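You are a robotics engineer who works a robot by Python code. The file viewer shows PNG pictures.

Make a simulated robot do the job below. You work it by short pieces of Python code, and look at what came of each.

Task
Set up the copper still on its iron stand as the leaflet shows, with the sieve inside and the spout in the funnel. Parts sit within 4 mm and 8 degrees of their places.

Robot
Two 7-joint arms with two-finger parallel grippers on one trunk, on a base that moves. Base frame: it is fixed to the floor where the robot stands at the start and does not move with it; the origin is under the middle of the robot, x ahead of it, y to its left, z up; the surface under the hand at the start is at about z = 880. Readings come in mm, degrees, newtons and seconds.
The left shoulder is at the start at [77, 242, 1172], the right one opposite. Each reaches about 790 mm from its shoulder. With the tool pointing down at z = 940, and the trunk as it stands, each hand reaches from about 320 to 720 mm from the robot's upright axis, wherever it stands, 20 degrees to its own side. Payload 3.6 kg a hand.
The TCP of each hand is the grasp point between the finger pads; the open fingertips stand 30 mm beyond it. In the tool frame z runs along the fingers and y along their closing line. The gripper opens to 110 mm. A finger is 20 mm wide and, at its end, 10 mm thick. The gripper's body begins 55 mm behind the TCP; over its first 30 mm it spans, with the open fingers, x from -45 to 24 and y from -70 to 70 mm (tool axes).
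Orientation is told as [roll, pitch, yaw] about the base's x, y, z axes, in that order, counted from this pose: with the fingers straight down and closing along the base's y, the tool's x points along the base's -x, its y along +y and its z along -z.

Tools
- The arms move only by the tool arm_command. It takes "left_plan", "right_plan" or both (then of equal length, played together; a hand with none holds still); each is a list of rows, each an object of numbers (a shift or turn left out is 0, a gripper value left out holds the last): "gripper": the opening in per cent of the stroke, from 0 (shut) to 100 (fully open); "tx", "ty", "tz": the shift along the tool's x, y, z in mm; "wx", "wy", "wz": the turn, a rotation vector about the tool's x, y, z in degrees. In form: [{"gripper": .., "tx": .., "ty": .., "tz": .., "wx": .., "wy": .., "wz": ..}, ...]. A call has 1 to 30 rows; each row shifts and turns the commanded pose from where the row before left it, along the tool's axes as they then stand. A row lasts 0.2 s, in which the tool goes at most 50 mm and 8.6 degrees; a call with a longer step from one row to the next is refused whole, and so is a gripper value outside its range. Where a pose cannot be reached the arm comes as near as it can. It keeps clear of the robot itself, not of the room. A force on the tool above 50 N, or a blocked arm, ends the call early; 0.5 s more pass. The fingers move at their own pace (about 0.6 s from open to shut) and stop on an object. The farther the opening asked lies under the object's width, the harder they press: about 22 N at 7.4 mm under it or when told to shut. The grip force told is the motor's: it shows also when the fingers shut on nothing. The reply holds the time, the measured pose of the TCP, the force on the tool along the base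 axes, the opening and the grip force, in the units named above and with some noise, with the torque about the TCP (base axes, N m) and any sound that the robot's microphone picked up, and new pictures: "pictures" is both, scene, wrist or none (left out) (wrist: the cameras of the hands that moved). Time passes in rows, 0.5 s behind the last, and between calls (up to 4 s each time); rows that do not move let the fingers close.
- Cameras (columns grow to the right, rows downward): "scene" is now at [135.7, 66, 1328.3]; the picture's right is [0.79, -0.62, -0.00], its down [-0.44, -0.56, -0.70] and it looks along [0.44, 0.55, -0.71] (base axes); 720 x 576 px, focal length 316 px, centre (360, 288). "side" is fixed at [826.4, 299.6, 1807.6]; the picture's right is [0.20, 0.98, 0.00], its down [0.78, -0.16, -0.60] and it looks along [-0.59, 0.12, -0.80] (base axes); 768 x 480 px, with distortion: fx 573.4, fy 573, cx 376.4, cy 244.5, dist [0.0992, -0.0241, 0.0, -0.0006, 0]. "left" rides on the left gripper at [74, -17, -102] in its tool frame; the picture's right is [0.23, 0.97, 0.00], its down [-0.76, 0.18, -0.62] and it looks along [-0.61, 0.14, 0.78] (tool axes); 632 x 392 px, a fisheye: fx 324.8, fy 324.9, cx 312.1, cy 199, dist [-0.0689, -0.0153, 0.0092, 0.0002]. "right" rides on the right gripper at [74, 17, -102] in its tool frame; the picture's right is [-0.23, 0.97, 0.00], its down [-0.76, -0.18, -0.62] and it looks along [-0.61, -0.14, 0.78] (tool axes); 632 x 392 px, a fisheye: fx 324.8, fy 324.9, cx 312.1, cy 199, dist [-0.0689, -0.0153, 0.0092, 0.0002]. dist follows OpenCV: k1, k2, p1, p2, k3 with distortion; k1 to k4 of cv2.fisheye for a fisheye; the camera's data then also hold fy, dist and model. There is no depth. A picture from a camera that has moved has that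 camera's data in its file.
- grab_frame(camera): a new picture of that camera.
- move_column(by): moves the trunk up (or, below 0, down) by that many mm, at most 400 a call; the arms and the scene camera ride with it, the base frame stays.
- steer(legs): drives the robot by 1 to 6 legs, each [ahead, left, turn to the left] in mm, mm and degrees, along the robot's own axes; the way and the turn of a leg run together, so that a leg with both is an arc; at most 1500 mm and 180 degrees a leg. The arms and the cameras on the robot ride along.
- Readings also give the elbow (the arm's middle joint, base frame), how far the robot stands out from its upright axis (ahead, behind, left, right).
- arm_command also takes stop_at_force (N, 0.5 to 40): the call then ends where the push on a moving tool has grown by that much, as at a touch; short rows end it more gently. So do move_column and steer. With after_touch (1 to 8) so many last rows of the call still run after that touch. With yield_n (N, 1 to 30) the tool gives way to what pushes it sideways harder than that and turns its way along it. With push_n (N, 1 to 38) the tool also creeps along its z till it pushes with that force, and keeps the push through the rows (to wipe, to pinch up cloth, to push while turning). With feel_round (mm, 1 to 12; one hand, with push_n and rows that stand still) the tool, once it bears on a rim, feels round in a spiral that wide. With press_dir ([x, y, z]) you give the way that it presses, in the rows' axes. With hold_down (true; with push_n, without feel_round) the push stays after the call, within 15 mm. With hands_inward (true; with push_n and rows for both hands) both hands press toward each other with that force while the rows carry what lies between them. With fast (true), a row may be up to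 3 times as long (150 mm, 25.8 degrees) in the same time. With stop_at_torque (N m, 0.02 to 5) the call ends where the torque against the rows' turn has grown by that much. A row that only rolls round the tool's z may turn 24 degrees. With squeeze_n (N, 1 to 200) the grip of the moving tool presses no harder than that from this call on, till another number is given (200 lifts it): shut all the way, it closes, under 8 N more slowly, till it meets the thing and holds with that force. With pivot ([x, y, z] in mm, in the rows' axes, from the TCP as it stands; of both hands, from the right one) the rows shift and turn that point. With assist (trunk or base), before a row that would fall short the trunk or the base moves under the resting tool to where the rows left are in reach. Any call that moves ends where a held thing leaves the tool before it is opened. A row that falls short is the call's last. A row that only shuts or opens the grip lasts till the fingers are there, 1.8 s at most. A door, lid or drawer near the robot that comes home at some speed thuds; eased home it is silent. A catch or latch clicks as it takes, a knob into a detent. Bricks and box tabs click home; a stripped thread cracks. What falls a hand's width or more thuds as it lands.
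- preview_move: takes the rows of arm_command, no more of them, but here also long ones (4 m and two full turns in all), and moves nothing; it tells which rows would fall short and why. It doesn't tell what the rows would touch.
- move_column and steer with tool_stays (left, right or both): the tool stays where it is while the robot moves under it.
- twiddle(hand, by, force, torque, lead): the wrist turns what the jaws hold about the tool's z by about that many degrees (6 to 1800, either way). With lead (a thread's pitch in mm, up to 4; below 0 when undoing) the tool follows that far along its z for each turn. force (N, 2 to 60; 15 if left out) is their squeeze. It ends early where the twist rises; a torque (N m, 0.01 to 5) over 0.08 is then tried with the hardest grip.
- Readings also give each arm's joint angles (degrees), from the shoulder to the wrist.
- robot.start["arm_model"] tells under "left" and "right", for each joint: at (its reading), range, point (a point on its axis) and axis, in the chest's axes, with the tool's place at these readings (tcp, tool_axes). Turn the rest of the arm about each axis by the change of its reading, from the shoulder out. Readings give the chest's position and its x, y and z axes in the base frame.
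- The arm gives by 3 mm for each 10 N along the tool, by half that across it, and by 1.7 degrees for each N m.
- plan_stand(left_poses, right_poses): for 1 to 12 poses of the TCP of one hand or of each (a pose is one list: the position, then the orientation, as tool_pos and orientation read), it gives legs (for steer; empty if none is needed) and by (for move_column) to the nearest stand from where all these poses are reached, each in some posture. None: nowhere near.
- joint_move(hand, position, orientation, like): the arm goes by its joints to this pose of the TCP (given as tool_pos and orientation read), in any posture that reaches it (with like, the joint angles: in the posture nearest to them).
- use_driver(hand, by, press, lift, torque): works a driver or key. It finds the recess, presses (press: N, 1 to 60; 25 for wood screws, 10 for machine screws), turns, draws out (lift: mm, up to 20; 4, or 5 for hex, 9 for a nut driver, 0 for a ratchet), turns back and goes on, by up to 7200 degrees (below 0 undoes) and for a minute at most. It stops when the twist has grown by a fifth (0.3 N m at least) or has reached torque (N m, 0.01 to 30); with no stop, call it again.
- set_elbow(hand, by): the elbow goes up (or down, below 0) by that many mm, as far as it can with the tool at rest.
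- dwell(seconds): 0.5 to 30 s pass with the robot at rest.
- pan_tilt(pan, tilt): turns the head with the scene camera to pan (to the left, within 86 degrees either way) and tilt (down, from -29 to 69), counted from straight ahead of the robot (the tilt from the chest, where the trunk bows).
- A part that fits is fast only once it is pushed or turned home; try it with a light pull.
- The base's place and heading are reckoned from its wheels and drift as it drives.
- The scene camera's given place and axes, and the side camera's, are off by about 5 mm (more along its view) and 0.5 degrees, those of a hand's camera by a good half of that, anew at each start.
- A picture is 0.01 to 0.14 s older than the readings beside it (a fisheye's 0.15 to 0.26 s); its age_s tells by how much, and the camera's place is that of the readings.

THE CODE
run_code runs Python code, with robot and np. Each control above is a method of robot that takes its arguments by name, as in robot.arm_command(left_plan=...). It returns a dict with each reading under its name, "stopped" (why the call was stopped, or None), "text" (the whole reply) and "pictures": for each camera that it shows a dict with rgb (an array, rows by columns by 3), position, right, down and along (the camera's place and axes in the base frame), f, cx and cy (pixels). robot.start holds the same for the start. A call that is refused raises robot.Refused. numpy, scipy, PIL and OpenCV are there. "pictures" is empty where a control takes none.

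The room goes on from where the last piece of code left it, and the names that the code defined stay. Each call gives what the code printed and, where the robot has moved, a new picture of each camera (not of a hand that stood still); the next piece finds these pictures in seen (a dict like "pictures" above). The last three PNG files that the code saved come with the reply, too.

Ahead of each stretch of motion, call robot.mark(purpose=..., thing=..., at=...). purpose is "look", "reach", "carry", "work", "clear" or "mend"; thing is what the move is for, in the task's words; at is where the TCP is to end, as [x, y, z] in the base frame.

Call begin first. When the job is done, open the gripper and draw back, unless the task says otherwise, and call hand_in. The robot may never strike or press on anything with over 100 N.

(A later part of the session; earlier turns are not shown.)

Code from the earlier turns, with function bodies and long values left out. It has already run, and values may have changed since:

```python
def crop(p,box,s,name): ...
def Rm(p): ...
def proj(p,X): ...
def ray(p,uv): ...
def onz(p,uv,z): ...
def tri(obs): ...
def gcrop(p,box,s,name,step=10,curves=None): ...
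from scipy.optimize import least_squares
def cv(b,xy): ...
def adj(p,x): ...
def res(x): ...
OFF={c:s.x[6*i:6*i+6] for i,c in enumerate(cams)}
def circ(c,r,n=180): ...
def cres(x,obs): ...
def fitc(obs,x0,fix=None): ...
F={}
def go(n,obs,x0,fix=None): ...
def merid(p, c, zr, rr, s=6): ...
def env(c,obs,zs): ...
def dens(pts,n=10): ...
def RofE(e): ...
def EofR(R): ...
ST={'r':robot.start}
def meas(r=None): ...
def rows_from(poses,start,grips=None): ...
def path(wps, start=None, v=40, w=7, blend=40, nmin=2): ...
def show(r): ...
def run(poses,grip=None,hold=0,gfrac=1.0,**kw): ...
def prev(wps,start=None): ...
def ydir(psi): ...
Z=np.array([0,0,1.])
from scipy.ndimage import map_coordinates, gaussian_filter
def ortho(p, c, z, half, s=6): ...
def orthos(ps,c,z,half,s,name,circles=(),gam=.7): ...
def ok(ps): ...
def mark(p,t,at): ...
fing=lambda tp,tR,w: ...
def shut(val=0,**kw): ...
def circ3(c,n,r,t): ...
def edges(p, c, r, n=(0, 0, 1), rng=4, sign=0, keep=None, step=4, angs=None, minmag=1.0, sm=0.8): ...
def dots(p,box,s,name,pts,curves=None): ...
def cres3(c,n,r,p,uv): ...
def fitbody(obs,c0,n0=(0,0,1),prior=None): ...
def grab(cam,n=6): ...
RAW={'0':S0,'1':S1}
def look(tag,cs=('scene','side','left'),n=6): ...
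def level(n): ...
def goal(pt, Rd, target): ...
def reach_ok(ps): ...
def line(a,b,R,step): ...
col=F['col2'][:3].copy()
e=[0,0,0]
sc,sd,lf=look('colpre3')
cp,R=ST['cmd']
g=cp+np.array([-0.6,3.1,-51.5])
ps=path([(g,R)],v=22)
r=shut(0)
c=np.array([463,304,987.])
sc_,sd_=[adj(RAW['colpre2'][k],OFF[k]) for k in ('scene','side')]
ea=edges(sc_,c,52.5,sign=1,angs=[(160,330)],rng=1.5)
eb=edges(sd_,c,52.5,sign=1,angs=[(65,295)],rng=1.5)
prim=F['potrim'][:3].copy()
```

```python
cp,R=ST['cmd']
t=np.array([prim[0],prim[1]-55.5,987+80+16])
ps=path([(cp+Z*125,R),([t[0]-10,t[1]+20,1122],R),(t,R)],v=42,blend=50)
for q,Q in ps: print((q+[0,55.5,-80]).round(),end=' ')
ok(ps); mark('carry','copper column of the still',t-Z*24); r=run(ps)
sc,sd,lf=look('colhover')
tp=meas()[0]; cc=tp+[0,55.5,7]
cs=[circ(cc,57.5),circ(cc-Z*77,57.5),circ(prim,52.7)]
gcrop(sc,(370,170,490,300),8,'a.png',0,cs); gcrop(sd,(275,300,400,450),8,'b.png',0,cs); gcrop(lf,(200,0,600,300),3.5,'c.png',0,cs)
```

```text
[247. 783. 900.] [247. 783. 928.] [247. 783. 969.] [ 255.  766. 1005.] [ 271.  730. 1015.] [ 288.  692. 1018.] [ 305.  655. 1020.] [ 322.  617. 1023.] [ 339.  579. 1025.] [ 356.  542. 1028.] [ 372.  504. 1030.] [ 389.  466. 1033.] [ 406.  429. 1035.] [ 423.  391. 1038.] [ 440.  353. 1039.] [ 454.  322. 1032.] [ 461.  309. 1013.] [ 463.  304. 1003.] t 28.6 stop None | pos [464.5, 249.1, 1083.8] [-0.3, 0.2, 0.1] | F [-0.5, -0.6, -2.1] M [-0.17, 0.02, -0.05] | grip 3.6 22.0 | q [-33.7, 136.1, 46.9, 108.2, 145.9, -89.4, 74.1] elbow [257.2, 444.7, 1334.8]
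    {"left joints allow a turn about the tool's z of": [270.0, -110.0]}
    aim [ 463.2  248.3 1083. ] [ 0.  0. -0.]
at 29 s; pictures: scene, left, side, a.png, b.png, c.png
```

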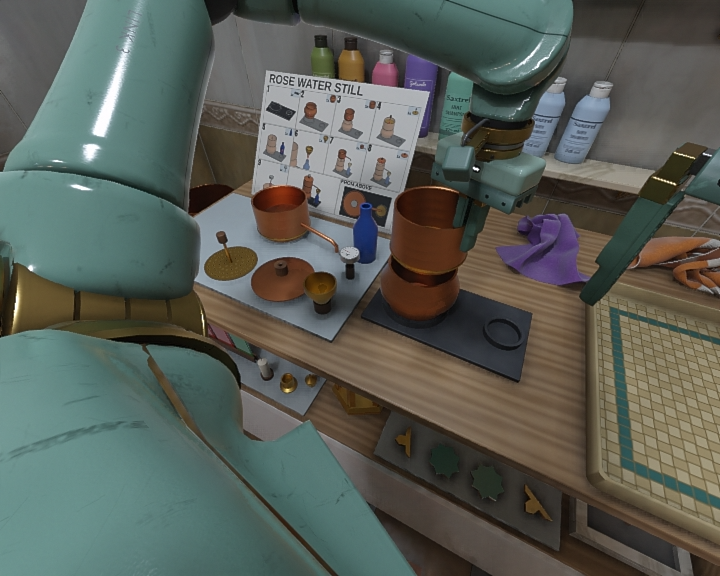

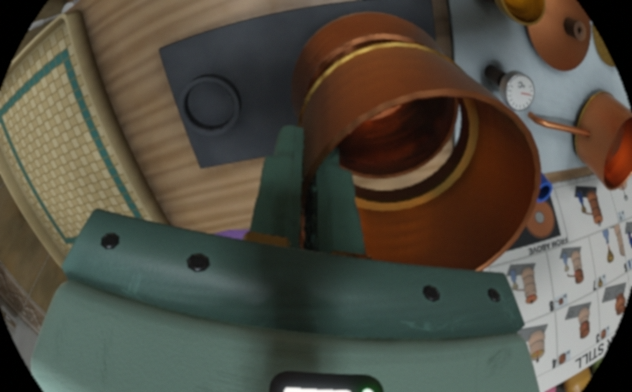

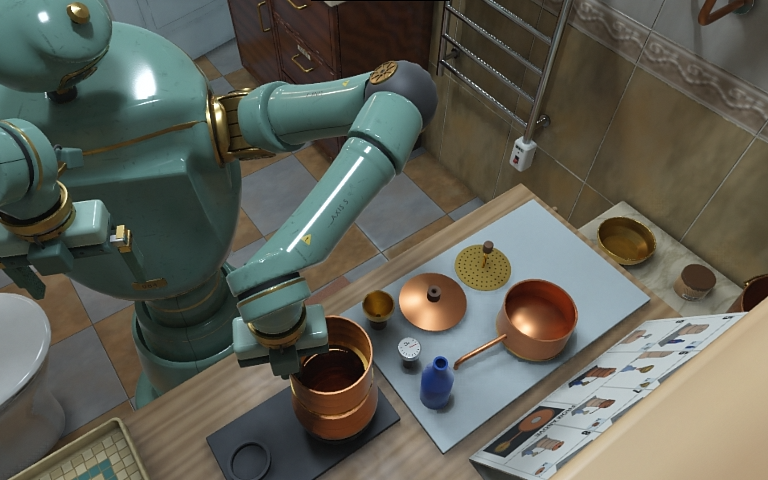

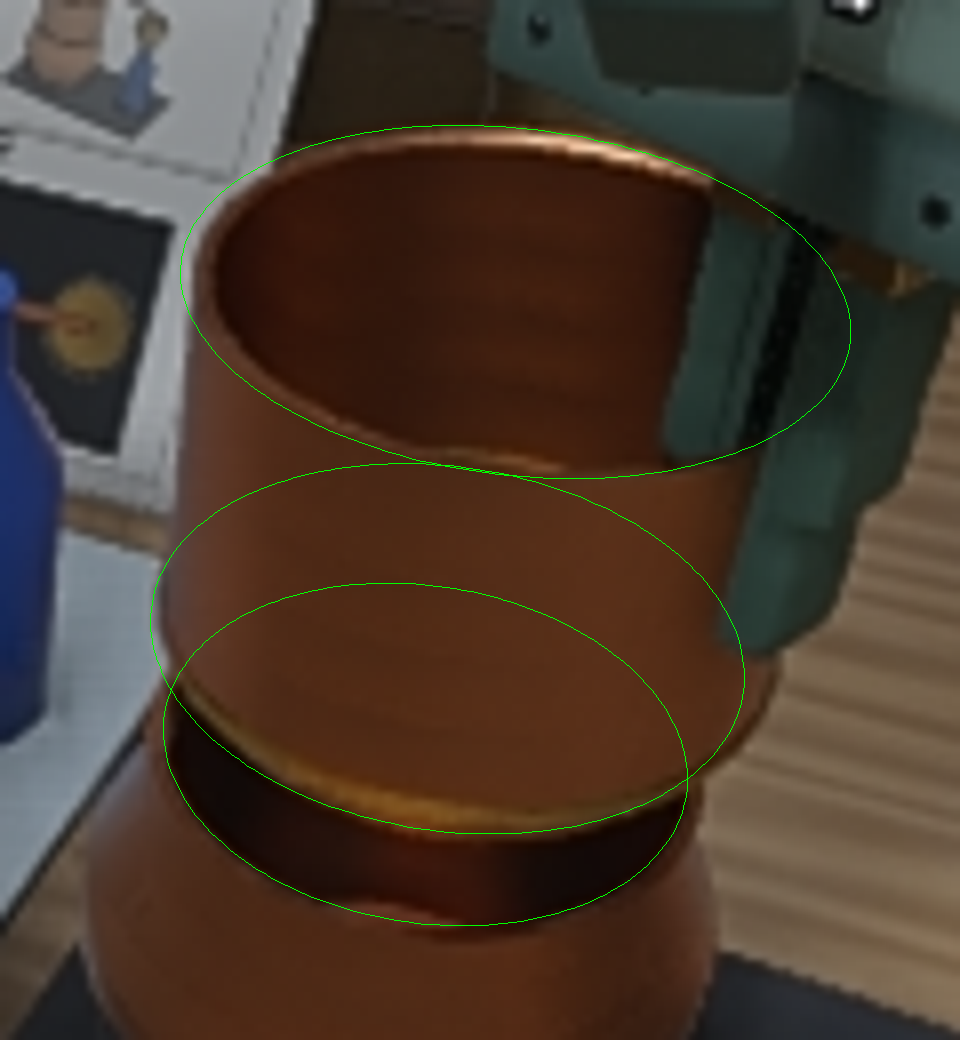

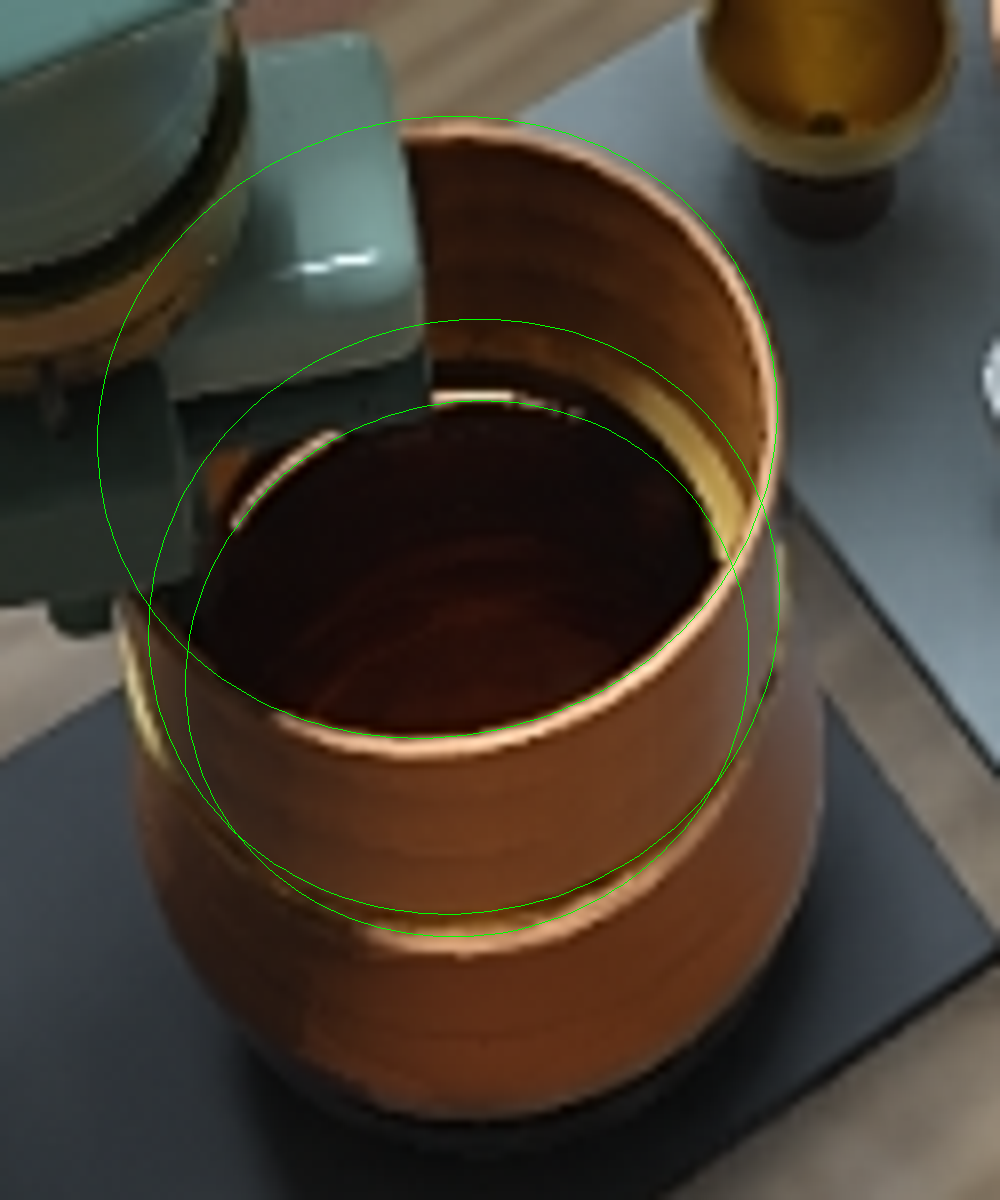

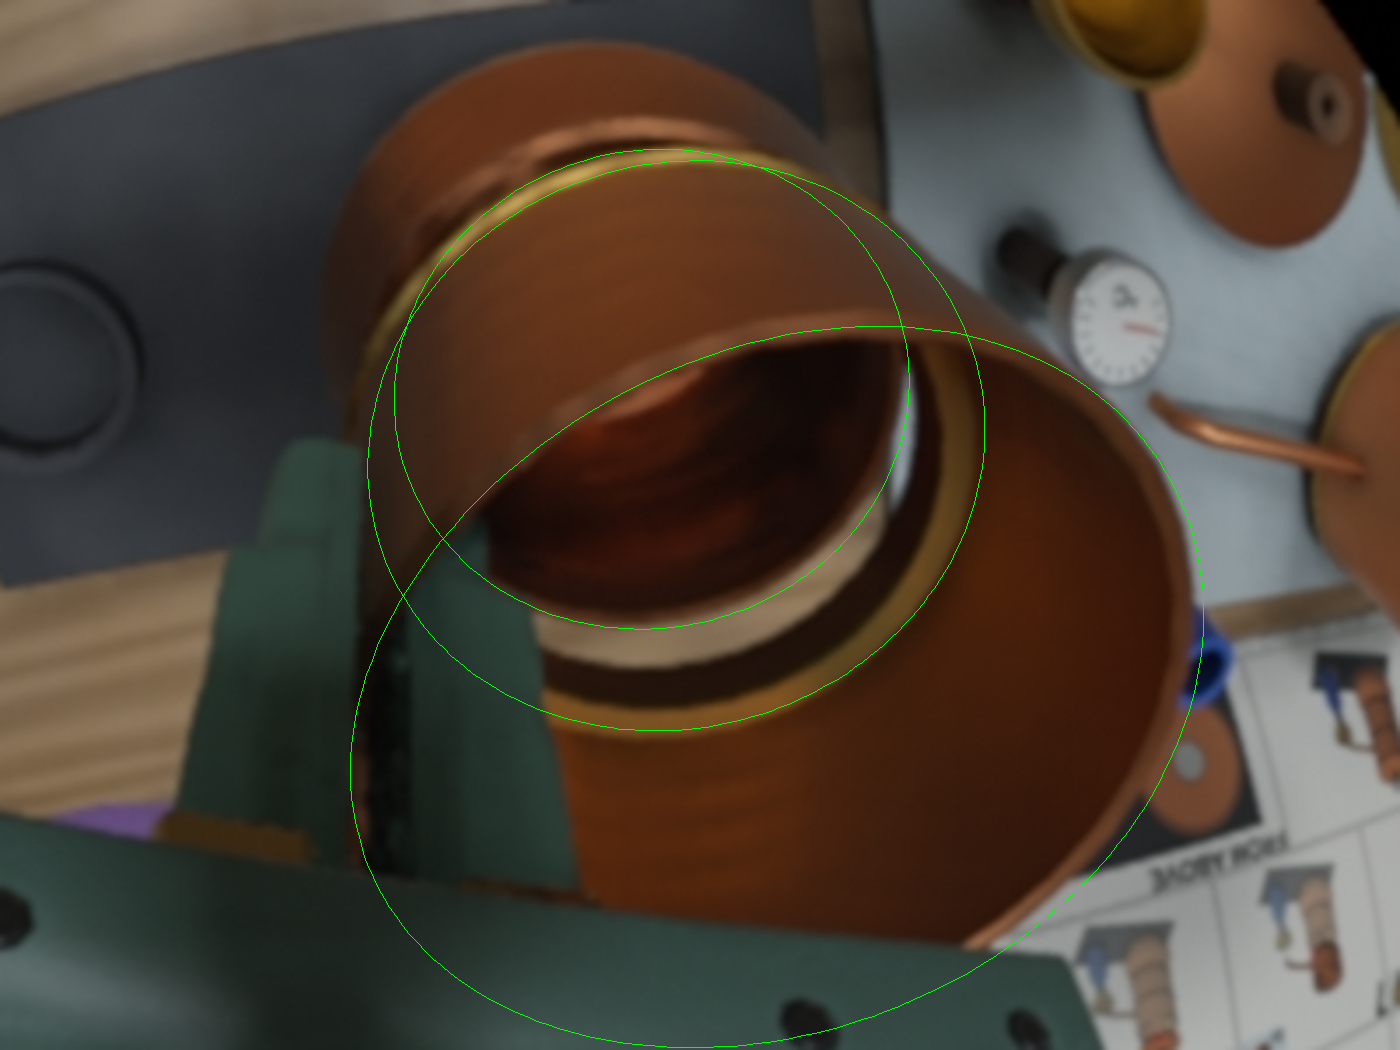

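```python
c=cc+[2,-1,-1]
for it in range(2):
    ea=edges(sc,c,54,sign=1,angs=[(10,225)],rng=1.6); eb=edges(sd,c,54,sign=1,angs=[(-35,170)],rng=1.6)
    go('ctop',[(sc,ea),(sd,eb)],[*c,54]); c=F['ctop'][:3]
b=c-Z*77
for it in range(2):
    ba=edges(sc,b,59,sign=-1,angs=[(150,255)],rng=2); bb=np.vstack([edges(sd,b,59,sign=-1,angs=[(-90,-70)],rng=3),edges(sd,b,59,sign=-1,angs=[(70,85)],rng=3)])
    go('cband',[(sc,ba),(sd,bb)],[*b,59],fix=[2]); b=F['cband'][:3]
pa=edges(sc,prim,52.7,sign=1,angs=[(140,265)],rng=1.5); pb=edges(sd,prim,52.7,sign=1,angs=[(160,178),(205,225)],rng=1.5)
go('prim',[(sc,pa),(sd,pb)],[*prim,52.7],fix=[2,3])
dots(sc,(370,170,490,300),8,'a.png',[ea,ba,pa]); dots(sd,(275,300,400,450),8,'b.png',[eb,bb,pb])
B=(200,0,3.5)
go('l_pot',[(lf,cv(B,[(540,612),(630,628),(730,612),(820,566),(875,500),(640,116),(540,134),(720,122),(460,172)]))],[*prim,56.2])
go('l_pot',[(lf,cv(B,[(540,612),(630,628),(730,612),(820,566),(875,500),(640,116),(540,134),(720,122),(460,172)]))],[*prim,56.2],fix=[3])
l1=edges(lf,F['l_pot'],56.2,sign=1,angs=[(-15,60)],rng=2); l2=edges(lf,F['l_pot'],56.2,sign=-1,angs=[(175,215)],rng=2)
go('l_pot',[(lf,l1),(lf,l2)],F['l_pot'],fix=[3])
go('l_top',[(lf,cv(B,[(620,418),(740,358),(870,337),(1000,360),(1120,460),(1172,600),(1150,730),(1070,860),(970,940)]))],[*cc,54],fix=[3])
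zt=F['l_top'][2]
go('l_band',[(lf,cv(B,[(375,332),(440,245),(520,187),(600,158),(690,146),(790,157)]))],[*cc[:2],zt-77,59],fix=[2])
go('l_bot',[(lf,cv(B,[(540,650),(640,667),(740,650),(820,607),(885,530),(915,430)]))],[*cc[:2],zt-87,47],fix=[2])
go('l_ledge',[(lf,cv(B,[(548,690),(650,708),(760,688),(850,632),(915,545),(942,430),(925,345)]))],[*cc[:2],zt-74,47],fix=[2])
```

```text
ctop [ 466.6  305.  1089.1   54.3] 0.64
ctop [ 466.6  305.2 1089.2   54.3] 0.63
cband [ 469.5  303.1 1012.2   59.5] 0.59
cband [ 469.   303.2 1012.2   59.1] 0.65
prim [463.4 303.6 987.   52.7] 0.42
l_pot [552.6 389.7 723.  130.4] 0.87
l_pot [460.5 300.9 986.4  56.2] 0.87
l_pot [462.1 301.  982.9  56.2] 0.23
l_top [ 463.9  303.8 1088.1   54. ] 1.17
l_band [ 468.4  306.5 1011.1   64. ] 0.33
l_bot [ 465.7  302.2 1001.1   50.6] 0.19
l_ledge [ 465.2  301.4 1014.1   51.3] 0.36
at 29 s; pictures: a.png, b.png
```

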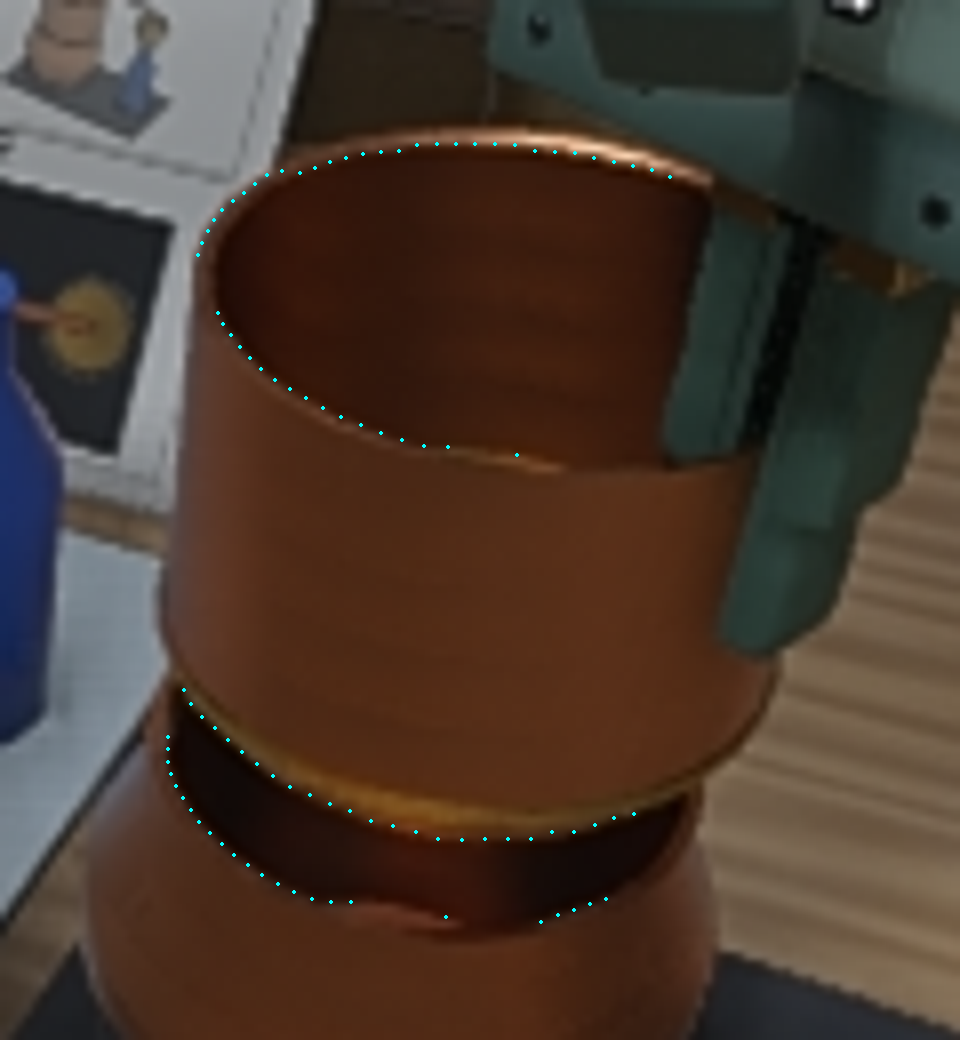

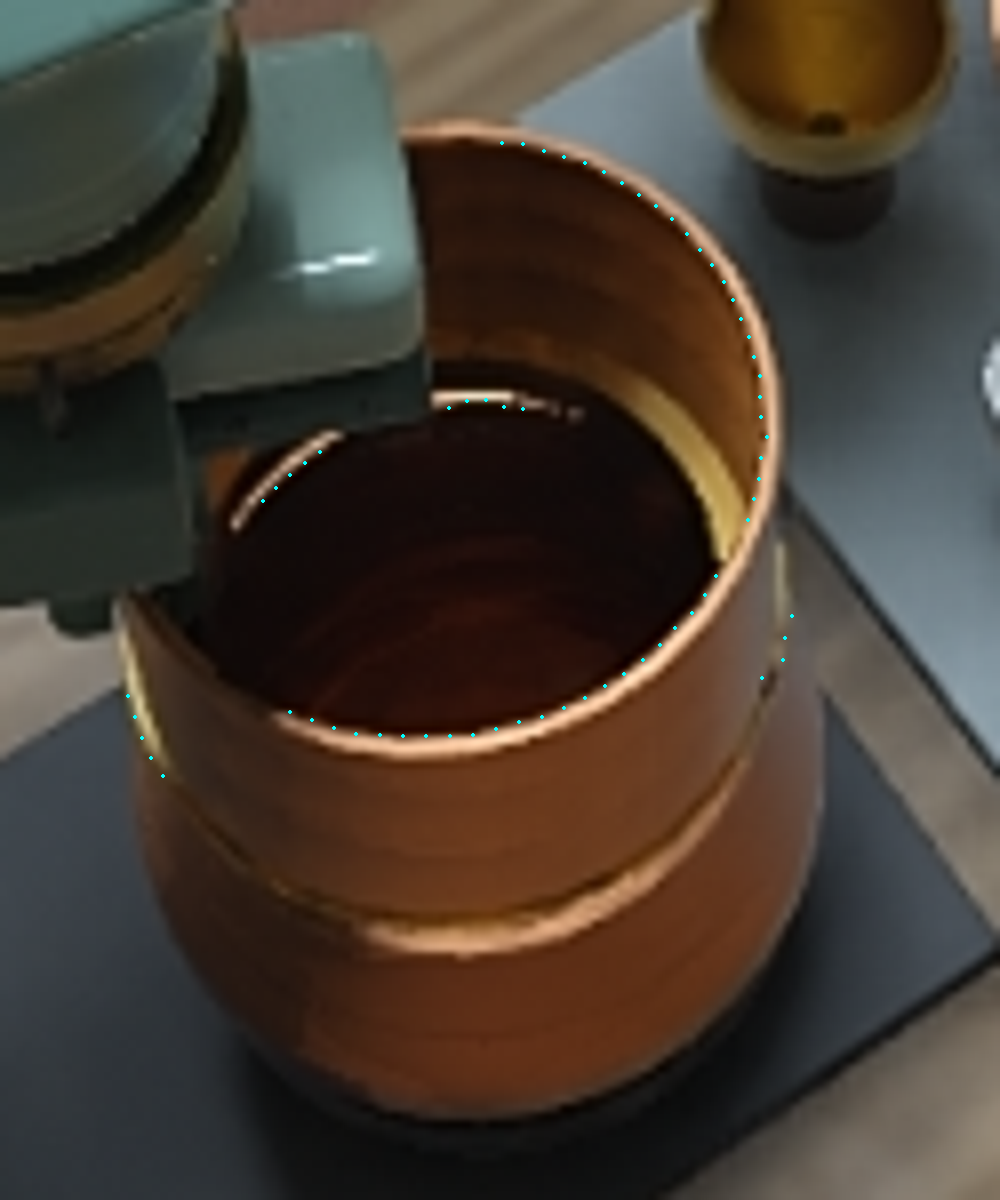

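```python
def gam(p,g=.65):
    q=dict(p); q['rgb']=(255*(p['rgb']/255.)**g).astype(np.uint8); return q
def A(tag,c): return adj(RAW[tag][c],OFF[c])
gcrop(gam(A('colgrip','left')),(280,20,560,290),4.5,'a.png',0)
gcrop(gam(A('colpre3','left')),(290,15,520,240),5,'b.png',0)
gcrop(gam(lf),(280,0,560,290),4.5,'c.png',0)
```

```text
at 29 s; pictures: a.png, b.png, c.png
```

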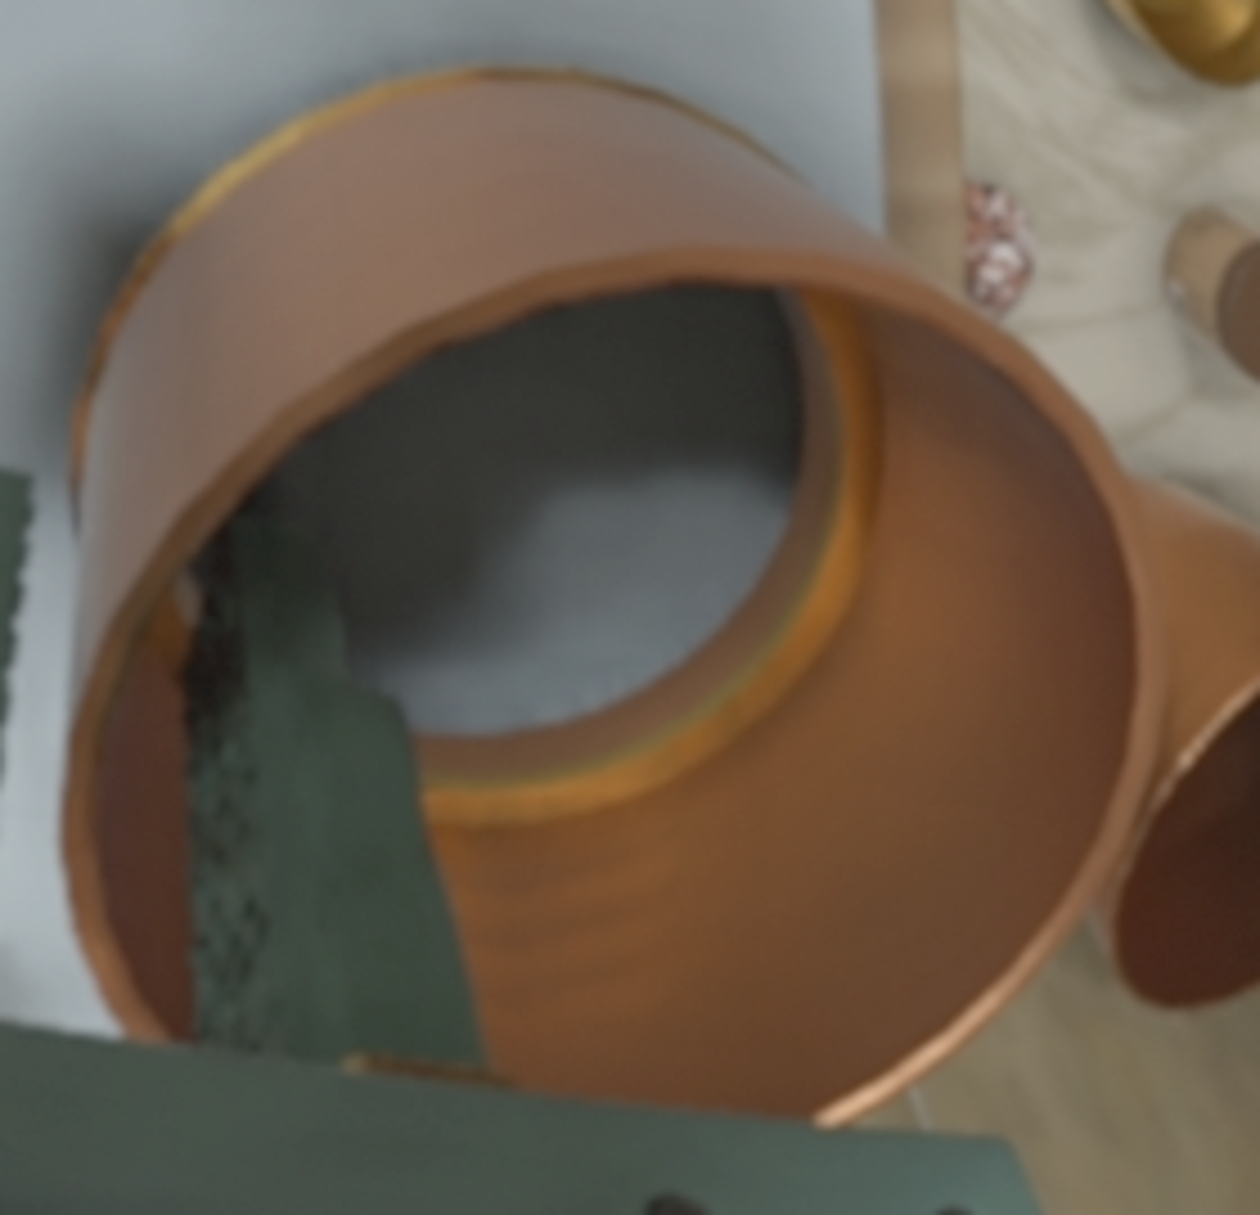

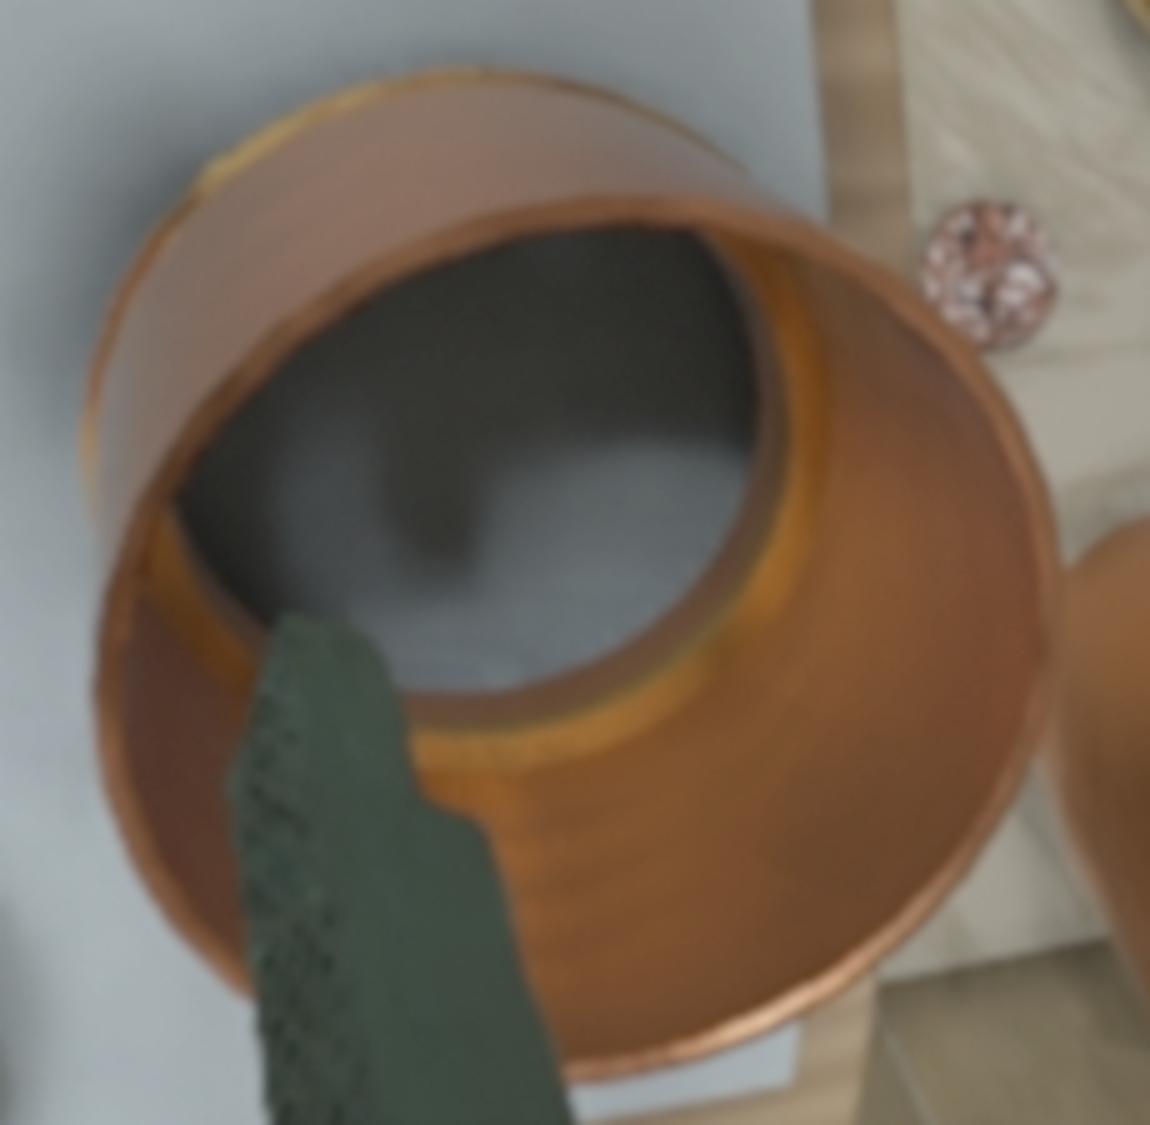

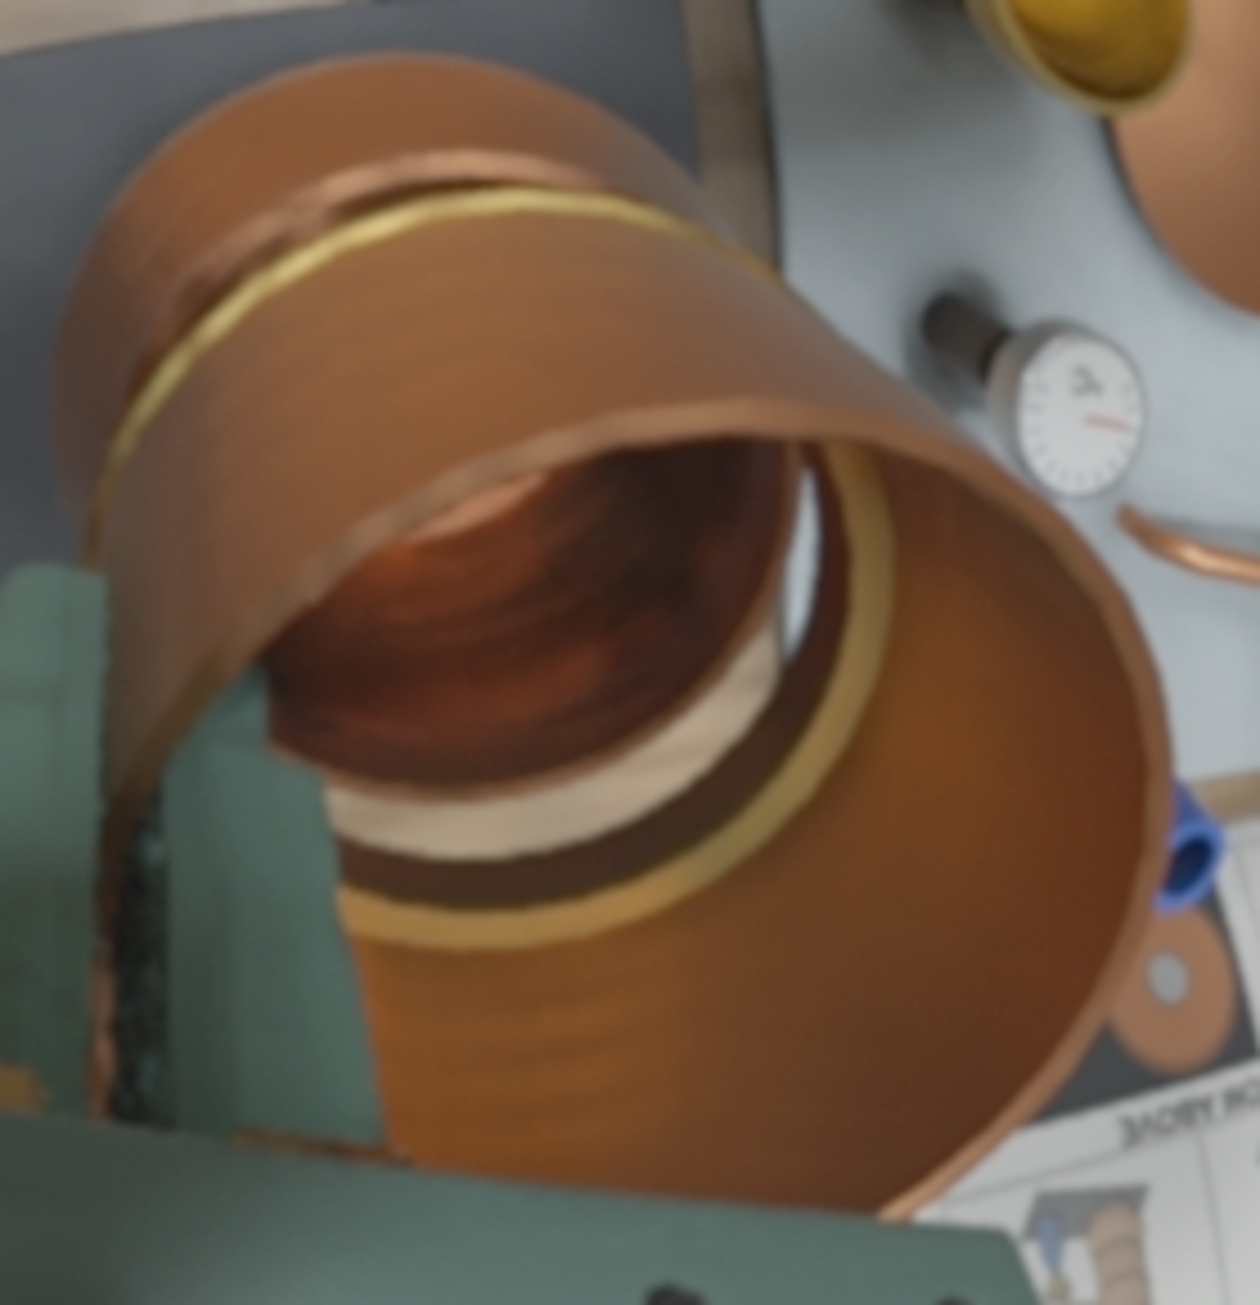

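```python
Ba,Bb,Bc=(280,20,4.5),(290,15,5),(280,0,4.5)
D=[(A('colgrip','left'),Ba,{'ti':[(170,1035),(100,870),(120,680),(230,510),(430,350),(690,280),(900,315),(1060,440),(1138,640),(1090,860),(950,1020),(820,1112)],
 'to':[(120,1030),(62,850),(80,700),(700,243),(1000,322),(1110,445),(1168,650),(1080,915),(960,1040),(850,1118)],
 'bi':[(420,735),(480,738),(600,712),(700,648),(770,550),(803,430),(785,305)],
 'li':[(430,787),(500,787),(620,760),(740,690),(820,570),(848,430),(820,320)],
 'lo':[(430,820),(510,822),(640,797),(770,710),(855,580),(885,420)],
 'bo':[(72,440),(105,320),(200,185),(330,100),(500,66),(660,90),(760,145)]}),
(A('colpre3','left'),Bb,{'ti':[(245,975),(150,850),(120,700),(175,495),(300,345),(470,250),(650,222),(820,268),(970,390),(1035,560),(1020,740),(900,920),(740,1020),(580,1063)],
 'to':[(245,997),(140,880),(96,700),(630,195),(900,275),(1020,410),(1060,560),(1030,770),(900,950),(750,1042),(580,1083)],
 'bi':[(180,505),(215,570),(265,628),(400,688),(480,692),(590,662),(690,590),(745,490),(757,370),(715,255)],
 'li':[(420,730),(500,733),(620,698),(720,622),(780,520),(793,400)],
 'lo':[(420,767),(510,770),(640,732),(750,645),(815,520),(832,400),(150,590),(230,680)],
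 'bo':[(82,450),(112,320),(205,175),(330,98),(470,68),(620,95),(730,155)]}),
(lf,Bc,{'ti':[(265,650),(400,540),(600,450),(760,432),(950,480),(1090,600),(1148,780),(1115,960),(1010,1110),(880,1208)],
 'to':[(750,397),(1000,470),(1110,575),(1168,750),(1140,945),(1040,1105),(920,1210)],
 'bi':[(340,833),(400,853),(470,859),(580,841),(690,785),(775,695),(818,560),(805,465)],
 'li':[(345,885),(410,903),(490,909),(610,885),(730,812),(815,700),(851,560),(830,465)],
 'lo':[(355,930),(490,951),(630,922),(760,845),(860,710),(895,560),(880,470)],
 'bo':[(88,520),(125,410),(220,300),(350,220),(510,186),(670,208),(770,265)]})]
ks=['to','ti','bi','li','lo','bo']
def unpack(x):
    sh={'to':(57.6,0),'ti':(x[0],0),'bi':(x[1],x[2]),'li':(x[1],x[3]),'lo':(x[4],x[3]),'bo':(x[5],x[6])}
    return sh,x[7:10],[x[10+5*i:15+5*i] for i in range(3)]
def f(x):
    sh,dr,po=unpack(x); out=[dr/.3*.4]
    for i,(p,B,d) in enumerate(D):
        q=adj(p,np.r_[0,0,0,dr]); n=np.r_[po[i][3:],1]; n/=np.linalg.norm(n)
        if i<2: out.append(np.degrees(po[i][3:])/.1*.4)
        for k in ks: out.append(cres3(po[i][:3]+n*sh[k][1],n,sh[k][0],q,cv(B,d[k])))
    return np.concatenate(out)
x0=np.r_[54.3,48,-87,-74,54.3,59,-77,0,0,0,249,783,974,0,0,249,783,974,0,0,464,304,1088,0,0]
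s=least_squares(f,x0,loss='soft_l1',f_scale=.5,x_scale='jac'); sh,dr,po=unpack(s.x)
print({k:np.round(v,1) for k,v in sh.items()},dr.round(2),[np.r_[a[:3],np.degrees(a[3:])].round(2) for a in po],np.std(s.fun))
n=np.r_[po[2][3:],1]; n/=np.linalg.norm(n); bot=po[2][:3]+n*sh['bi'][1]; print('bottom',bot.round(1))
q=adj(lf,np.r_[0,0,0,dr])
pp=cv(Bc,[(330,778),(390,795),(460,800),(560,785),(660,735),(740,660),(785,560),(802,470),(460,148),(560,160),(370,166),(300,198)])
go('l_pot',[(q,pp)],[*prim,56.3],fix=[3]); go('l_pot2',[(q,l1),(q,l2)],[*prim,56.3],fix=[3])
go('l_pot3',[(q,pp)],[*prim[:2],po[2][2]-(F['ctop'][2]-prim[2]),56.3],fix=[2])
```

```text
{'to': array([57.6,  0. ]), 'ti': array([54.3,  0. ]), 'bi': array([ 47.7, -82.5]), 'li': array([ 47.7, -69.5]), 'lo': array([ 54.8, -69.5]), 'bo': array([ 59.6, -71.8])} [ 0.19 -0.03 -0.03] [array([ 2.4706e+02,  7.8059e+02,  9.7002e+02, -1.0000e-01,  3.0000e-02]), array([ 2.4906e+02,  7.8285e+02,  9.7339e+02,  7.0000e-02, -4.0000e-02]), array([4.63650e+02, 3.02090e+02, 1.08945e+03, 1.40000e-01, 5.20000e-01])] 0.6720851612079313
bottom [ 463.4  301.3 1006.9]
l_pot [461.8 301.6 980.3  56.3] 0.69
l_pot2 [461.7 300.8 982.   56.3] 0.23
l_pot3 [459.4 299.3 987.2  54.4] 0.69
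at 29 s; pictures: none, as the robot has not moved
```

```python
p2=grab('left',6); print('diff',np.abs(gaussian_filter(p2['rgb'].astype(float)-lf['rgb'],(1,1,0))).max(),p2['age_s'])
r=robot.dwell(seconds=0.5); ST['r']=r; show(r)
sc,sd,lf2=look('colhover2')
print('diff',np.abs(gaussian_filter(lf2['rgb'].astype(float)-lf['rgb'],(1,1,0))).max(), lf2['position']-lf['position'])
q=adj(lf2,np.r_[0,0,0,dr]); q_old=adj(lf,np.r_[0,0,0,dr])
def carry_pt(X,pa,pb): return pb['position']+(Rm(pa)@(X-pa['position']))@Rm(pb)
bot2=carry_pt(bot,q_old,q); top2=carry_pt(po[2][:3],q_old,q); print('bottom',bot2.round(1),'top',top2.round(1))
c=np.r_[461.7,301,984.]
for it in range(3):
    l1=edges(q,c,56.2,sign=1,angs=[(-20,60)],rng=4); l2=edges(q,c,56.2,sign=-1,angs=[(175,215)],rng=3)
    go('l_pot',[(q,l1),(q,l2)],[*c,56.3],fix=[3]); c=F['l_pot'][:3]
dots(gam(q),(280,0,560,290),4,'c.png',[l1,l2])
c=F['ctop'][:3]
ea=edges(sc,c,54.3,sign=1,angs=[(10,75),(135,200)],rng=1.6); eb=edges(sd,c,54.3,sign=1,angs=[(-35,170)],rng=1.6)
go('ctop',[(sc,ea),(sd,eb)],[*c,54.3]); b=F['ctop'][:3]-Z*72
ba=edges(sc,b,59.6,sign=-1,angs=[(150,255)],rng=4); bb=np.vstack([edges(sd,b,59.6,sign=-1,angs=[(-90,-70)],rng=3),edges(sd,b,59.6,sign=-1,angs=[(76,85)],rng=3)])
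go('cband',[(sc,ba),(sd,bb)],[*b,59.6],fix=[2,3])
pa=edges(sc,prim,52.7,sign=1,angs=[(140,265)],rng=1.5); pb=edges(sd,prim,52.7,sign=1,angs=[(160,178),(205,225)],rng=1.5)
go('prim',[(sc,pa),(sd,pb)],[*prim,52.7],fix=[2,3])
```

```text
diff 2.897793751835385 0.203
t 29.1 stop None | pos [464.4, 249.5, 1083.4] [0.1, 0.2, 0.1] | F [-0.4, -0.9, -2.0] M [-0.14, 0.06, 0.03] | grip 3.6 21.7 | q [-33.6, 136.4, 46.7, 108.1, 146.0, -89.5, 74.3] elbow [257.1, 441.4, 1334.2]
    {'left_mean force': [0.22, 0.08, -2.39], 'right_mean force': [-0.11, -0.09, -0.1]}
diff 125.06366013982594 [ 1.2023586   0.49431044 -1.09130668]
bottom [ 464.2  303.4 1006.2] top [ 464.6  303.4 1088.8]
l_pot [461.5 304.8 984.2  56.3] 0.17
l_pot [461.4 305.2 983.9  56.3] 0.96
l_pot [461.3 305.5 983.8  56.3] 1.09
ctop [ 466.5  304.1 1088.7   54.8] 0.48
cband [ 465.1  301.8 1016.7   59.6] 0.9
prim [463.4 303.6 987.   52.7] 0.43
at 29 s; pictures: scene, side, c.png
```

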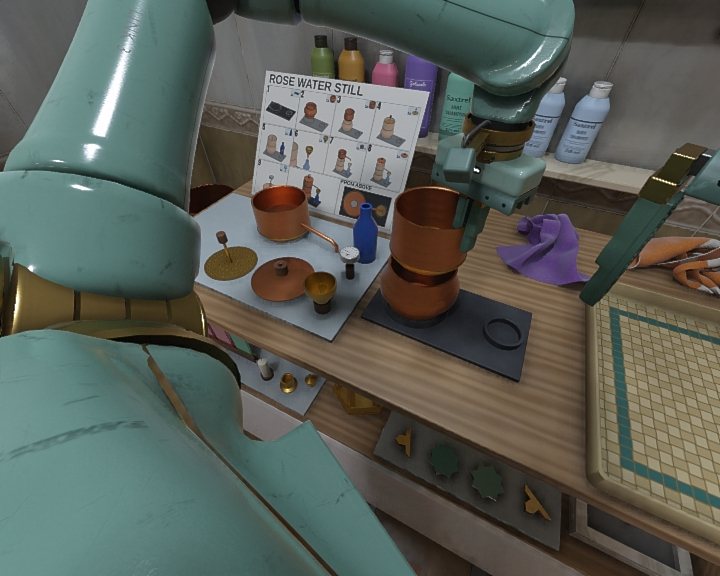

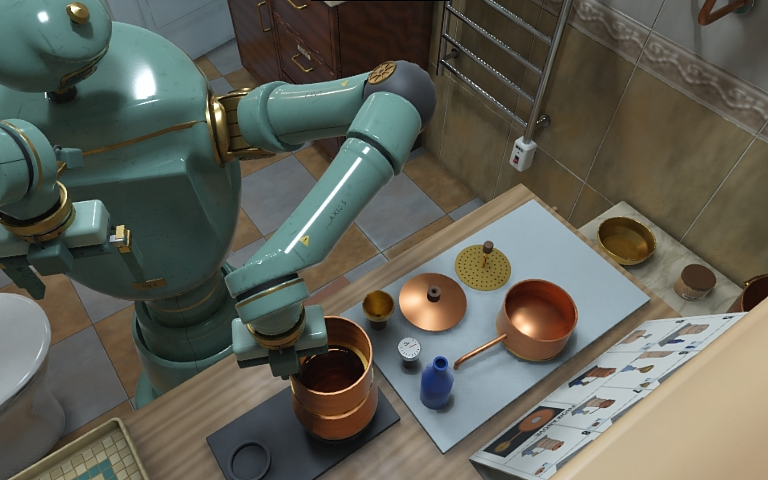

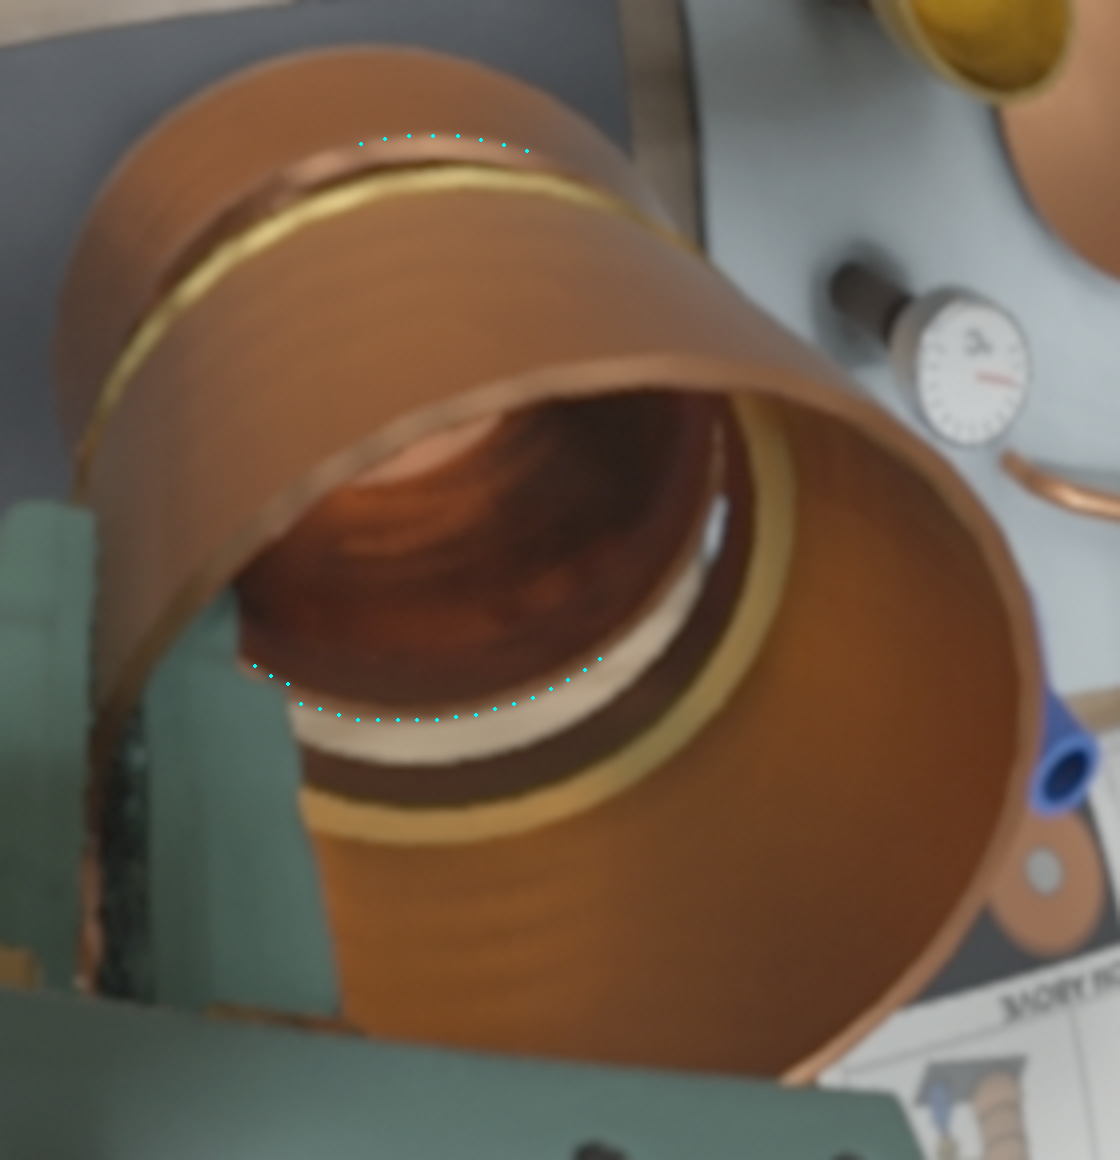

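```python
def lower(dxy,free,mid,total,force=4,R=None,**kw):
    cp,R0_=ST['cmd']; R=R0_ if R is None else R; d=np.r_[dxy[:2],0]; z0=meas()[0].copy()
    ps=line(cp,cp+d-Z*free,R,4.9)+line(cp+d-Z*free,cp+d-Z*mid,R,3.5)+line(cp+d-Z*mid,cp+d-Z*total,R,1.7)
    r=run(ps,stop_at_force=force,**kw); dz=z0[2]-meas()[0][2]; print('sank',round(dz,1))
    if r['stopped']: ST['cmd']=(cp+d-Z*dz,R)
    return r
r=lower([-2.5,1.2],13,27,37)
```

```text
t 31.9 stop stopped in row 11 (left hand): the force on the tool changed by as much as was asked; the commanded pose now lies on the row's line, as far along as the tool got | pos [462.7, 249.7, 1052.5] [0.2, 0.2, 0.2] | F [-0.8, -0.3, -0.9] M [-0.12, 0.01, 0.06] | grip 3.6 22.5 | q [-36.5, 136.2, 45.4, 109.9, 140.9, -84.8, 74.1] elbow [265.1, 441.1, 1321.1]
    {"left joints allow a turn about the tool's z of": [260.0, -110.0], 'stopped in row 11 (left hand)': "the force on the tool changed by as much as was asked; the commanded pose now lies on the row's line, as far along as the tool got"}
    aim [ 460.7  249.5 1046. ] [ 0.  0. -0.]
sank 30.9
at 32 s; pictures: scene, left, side
```

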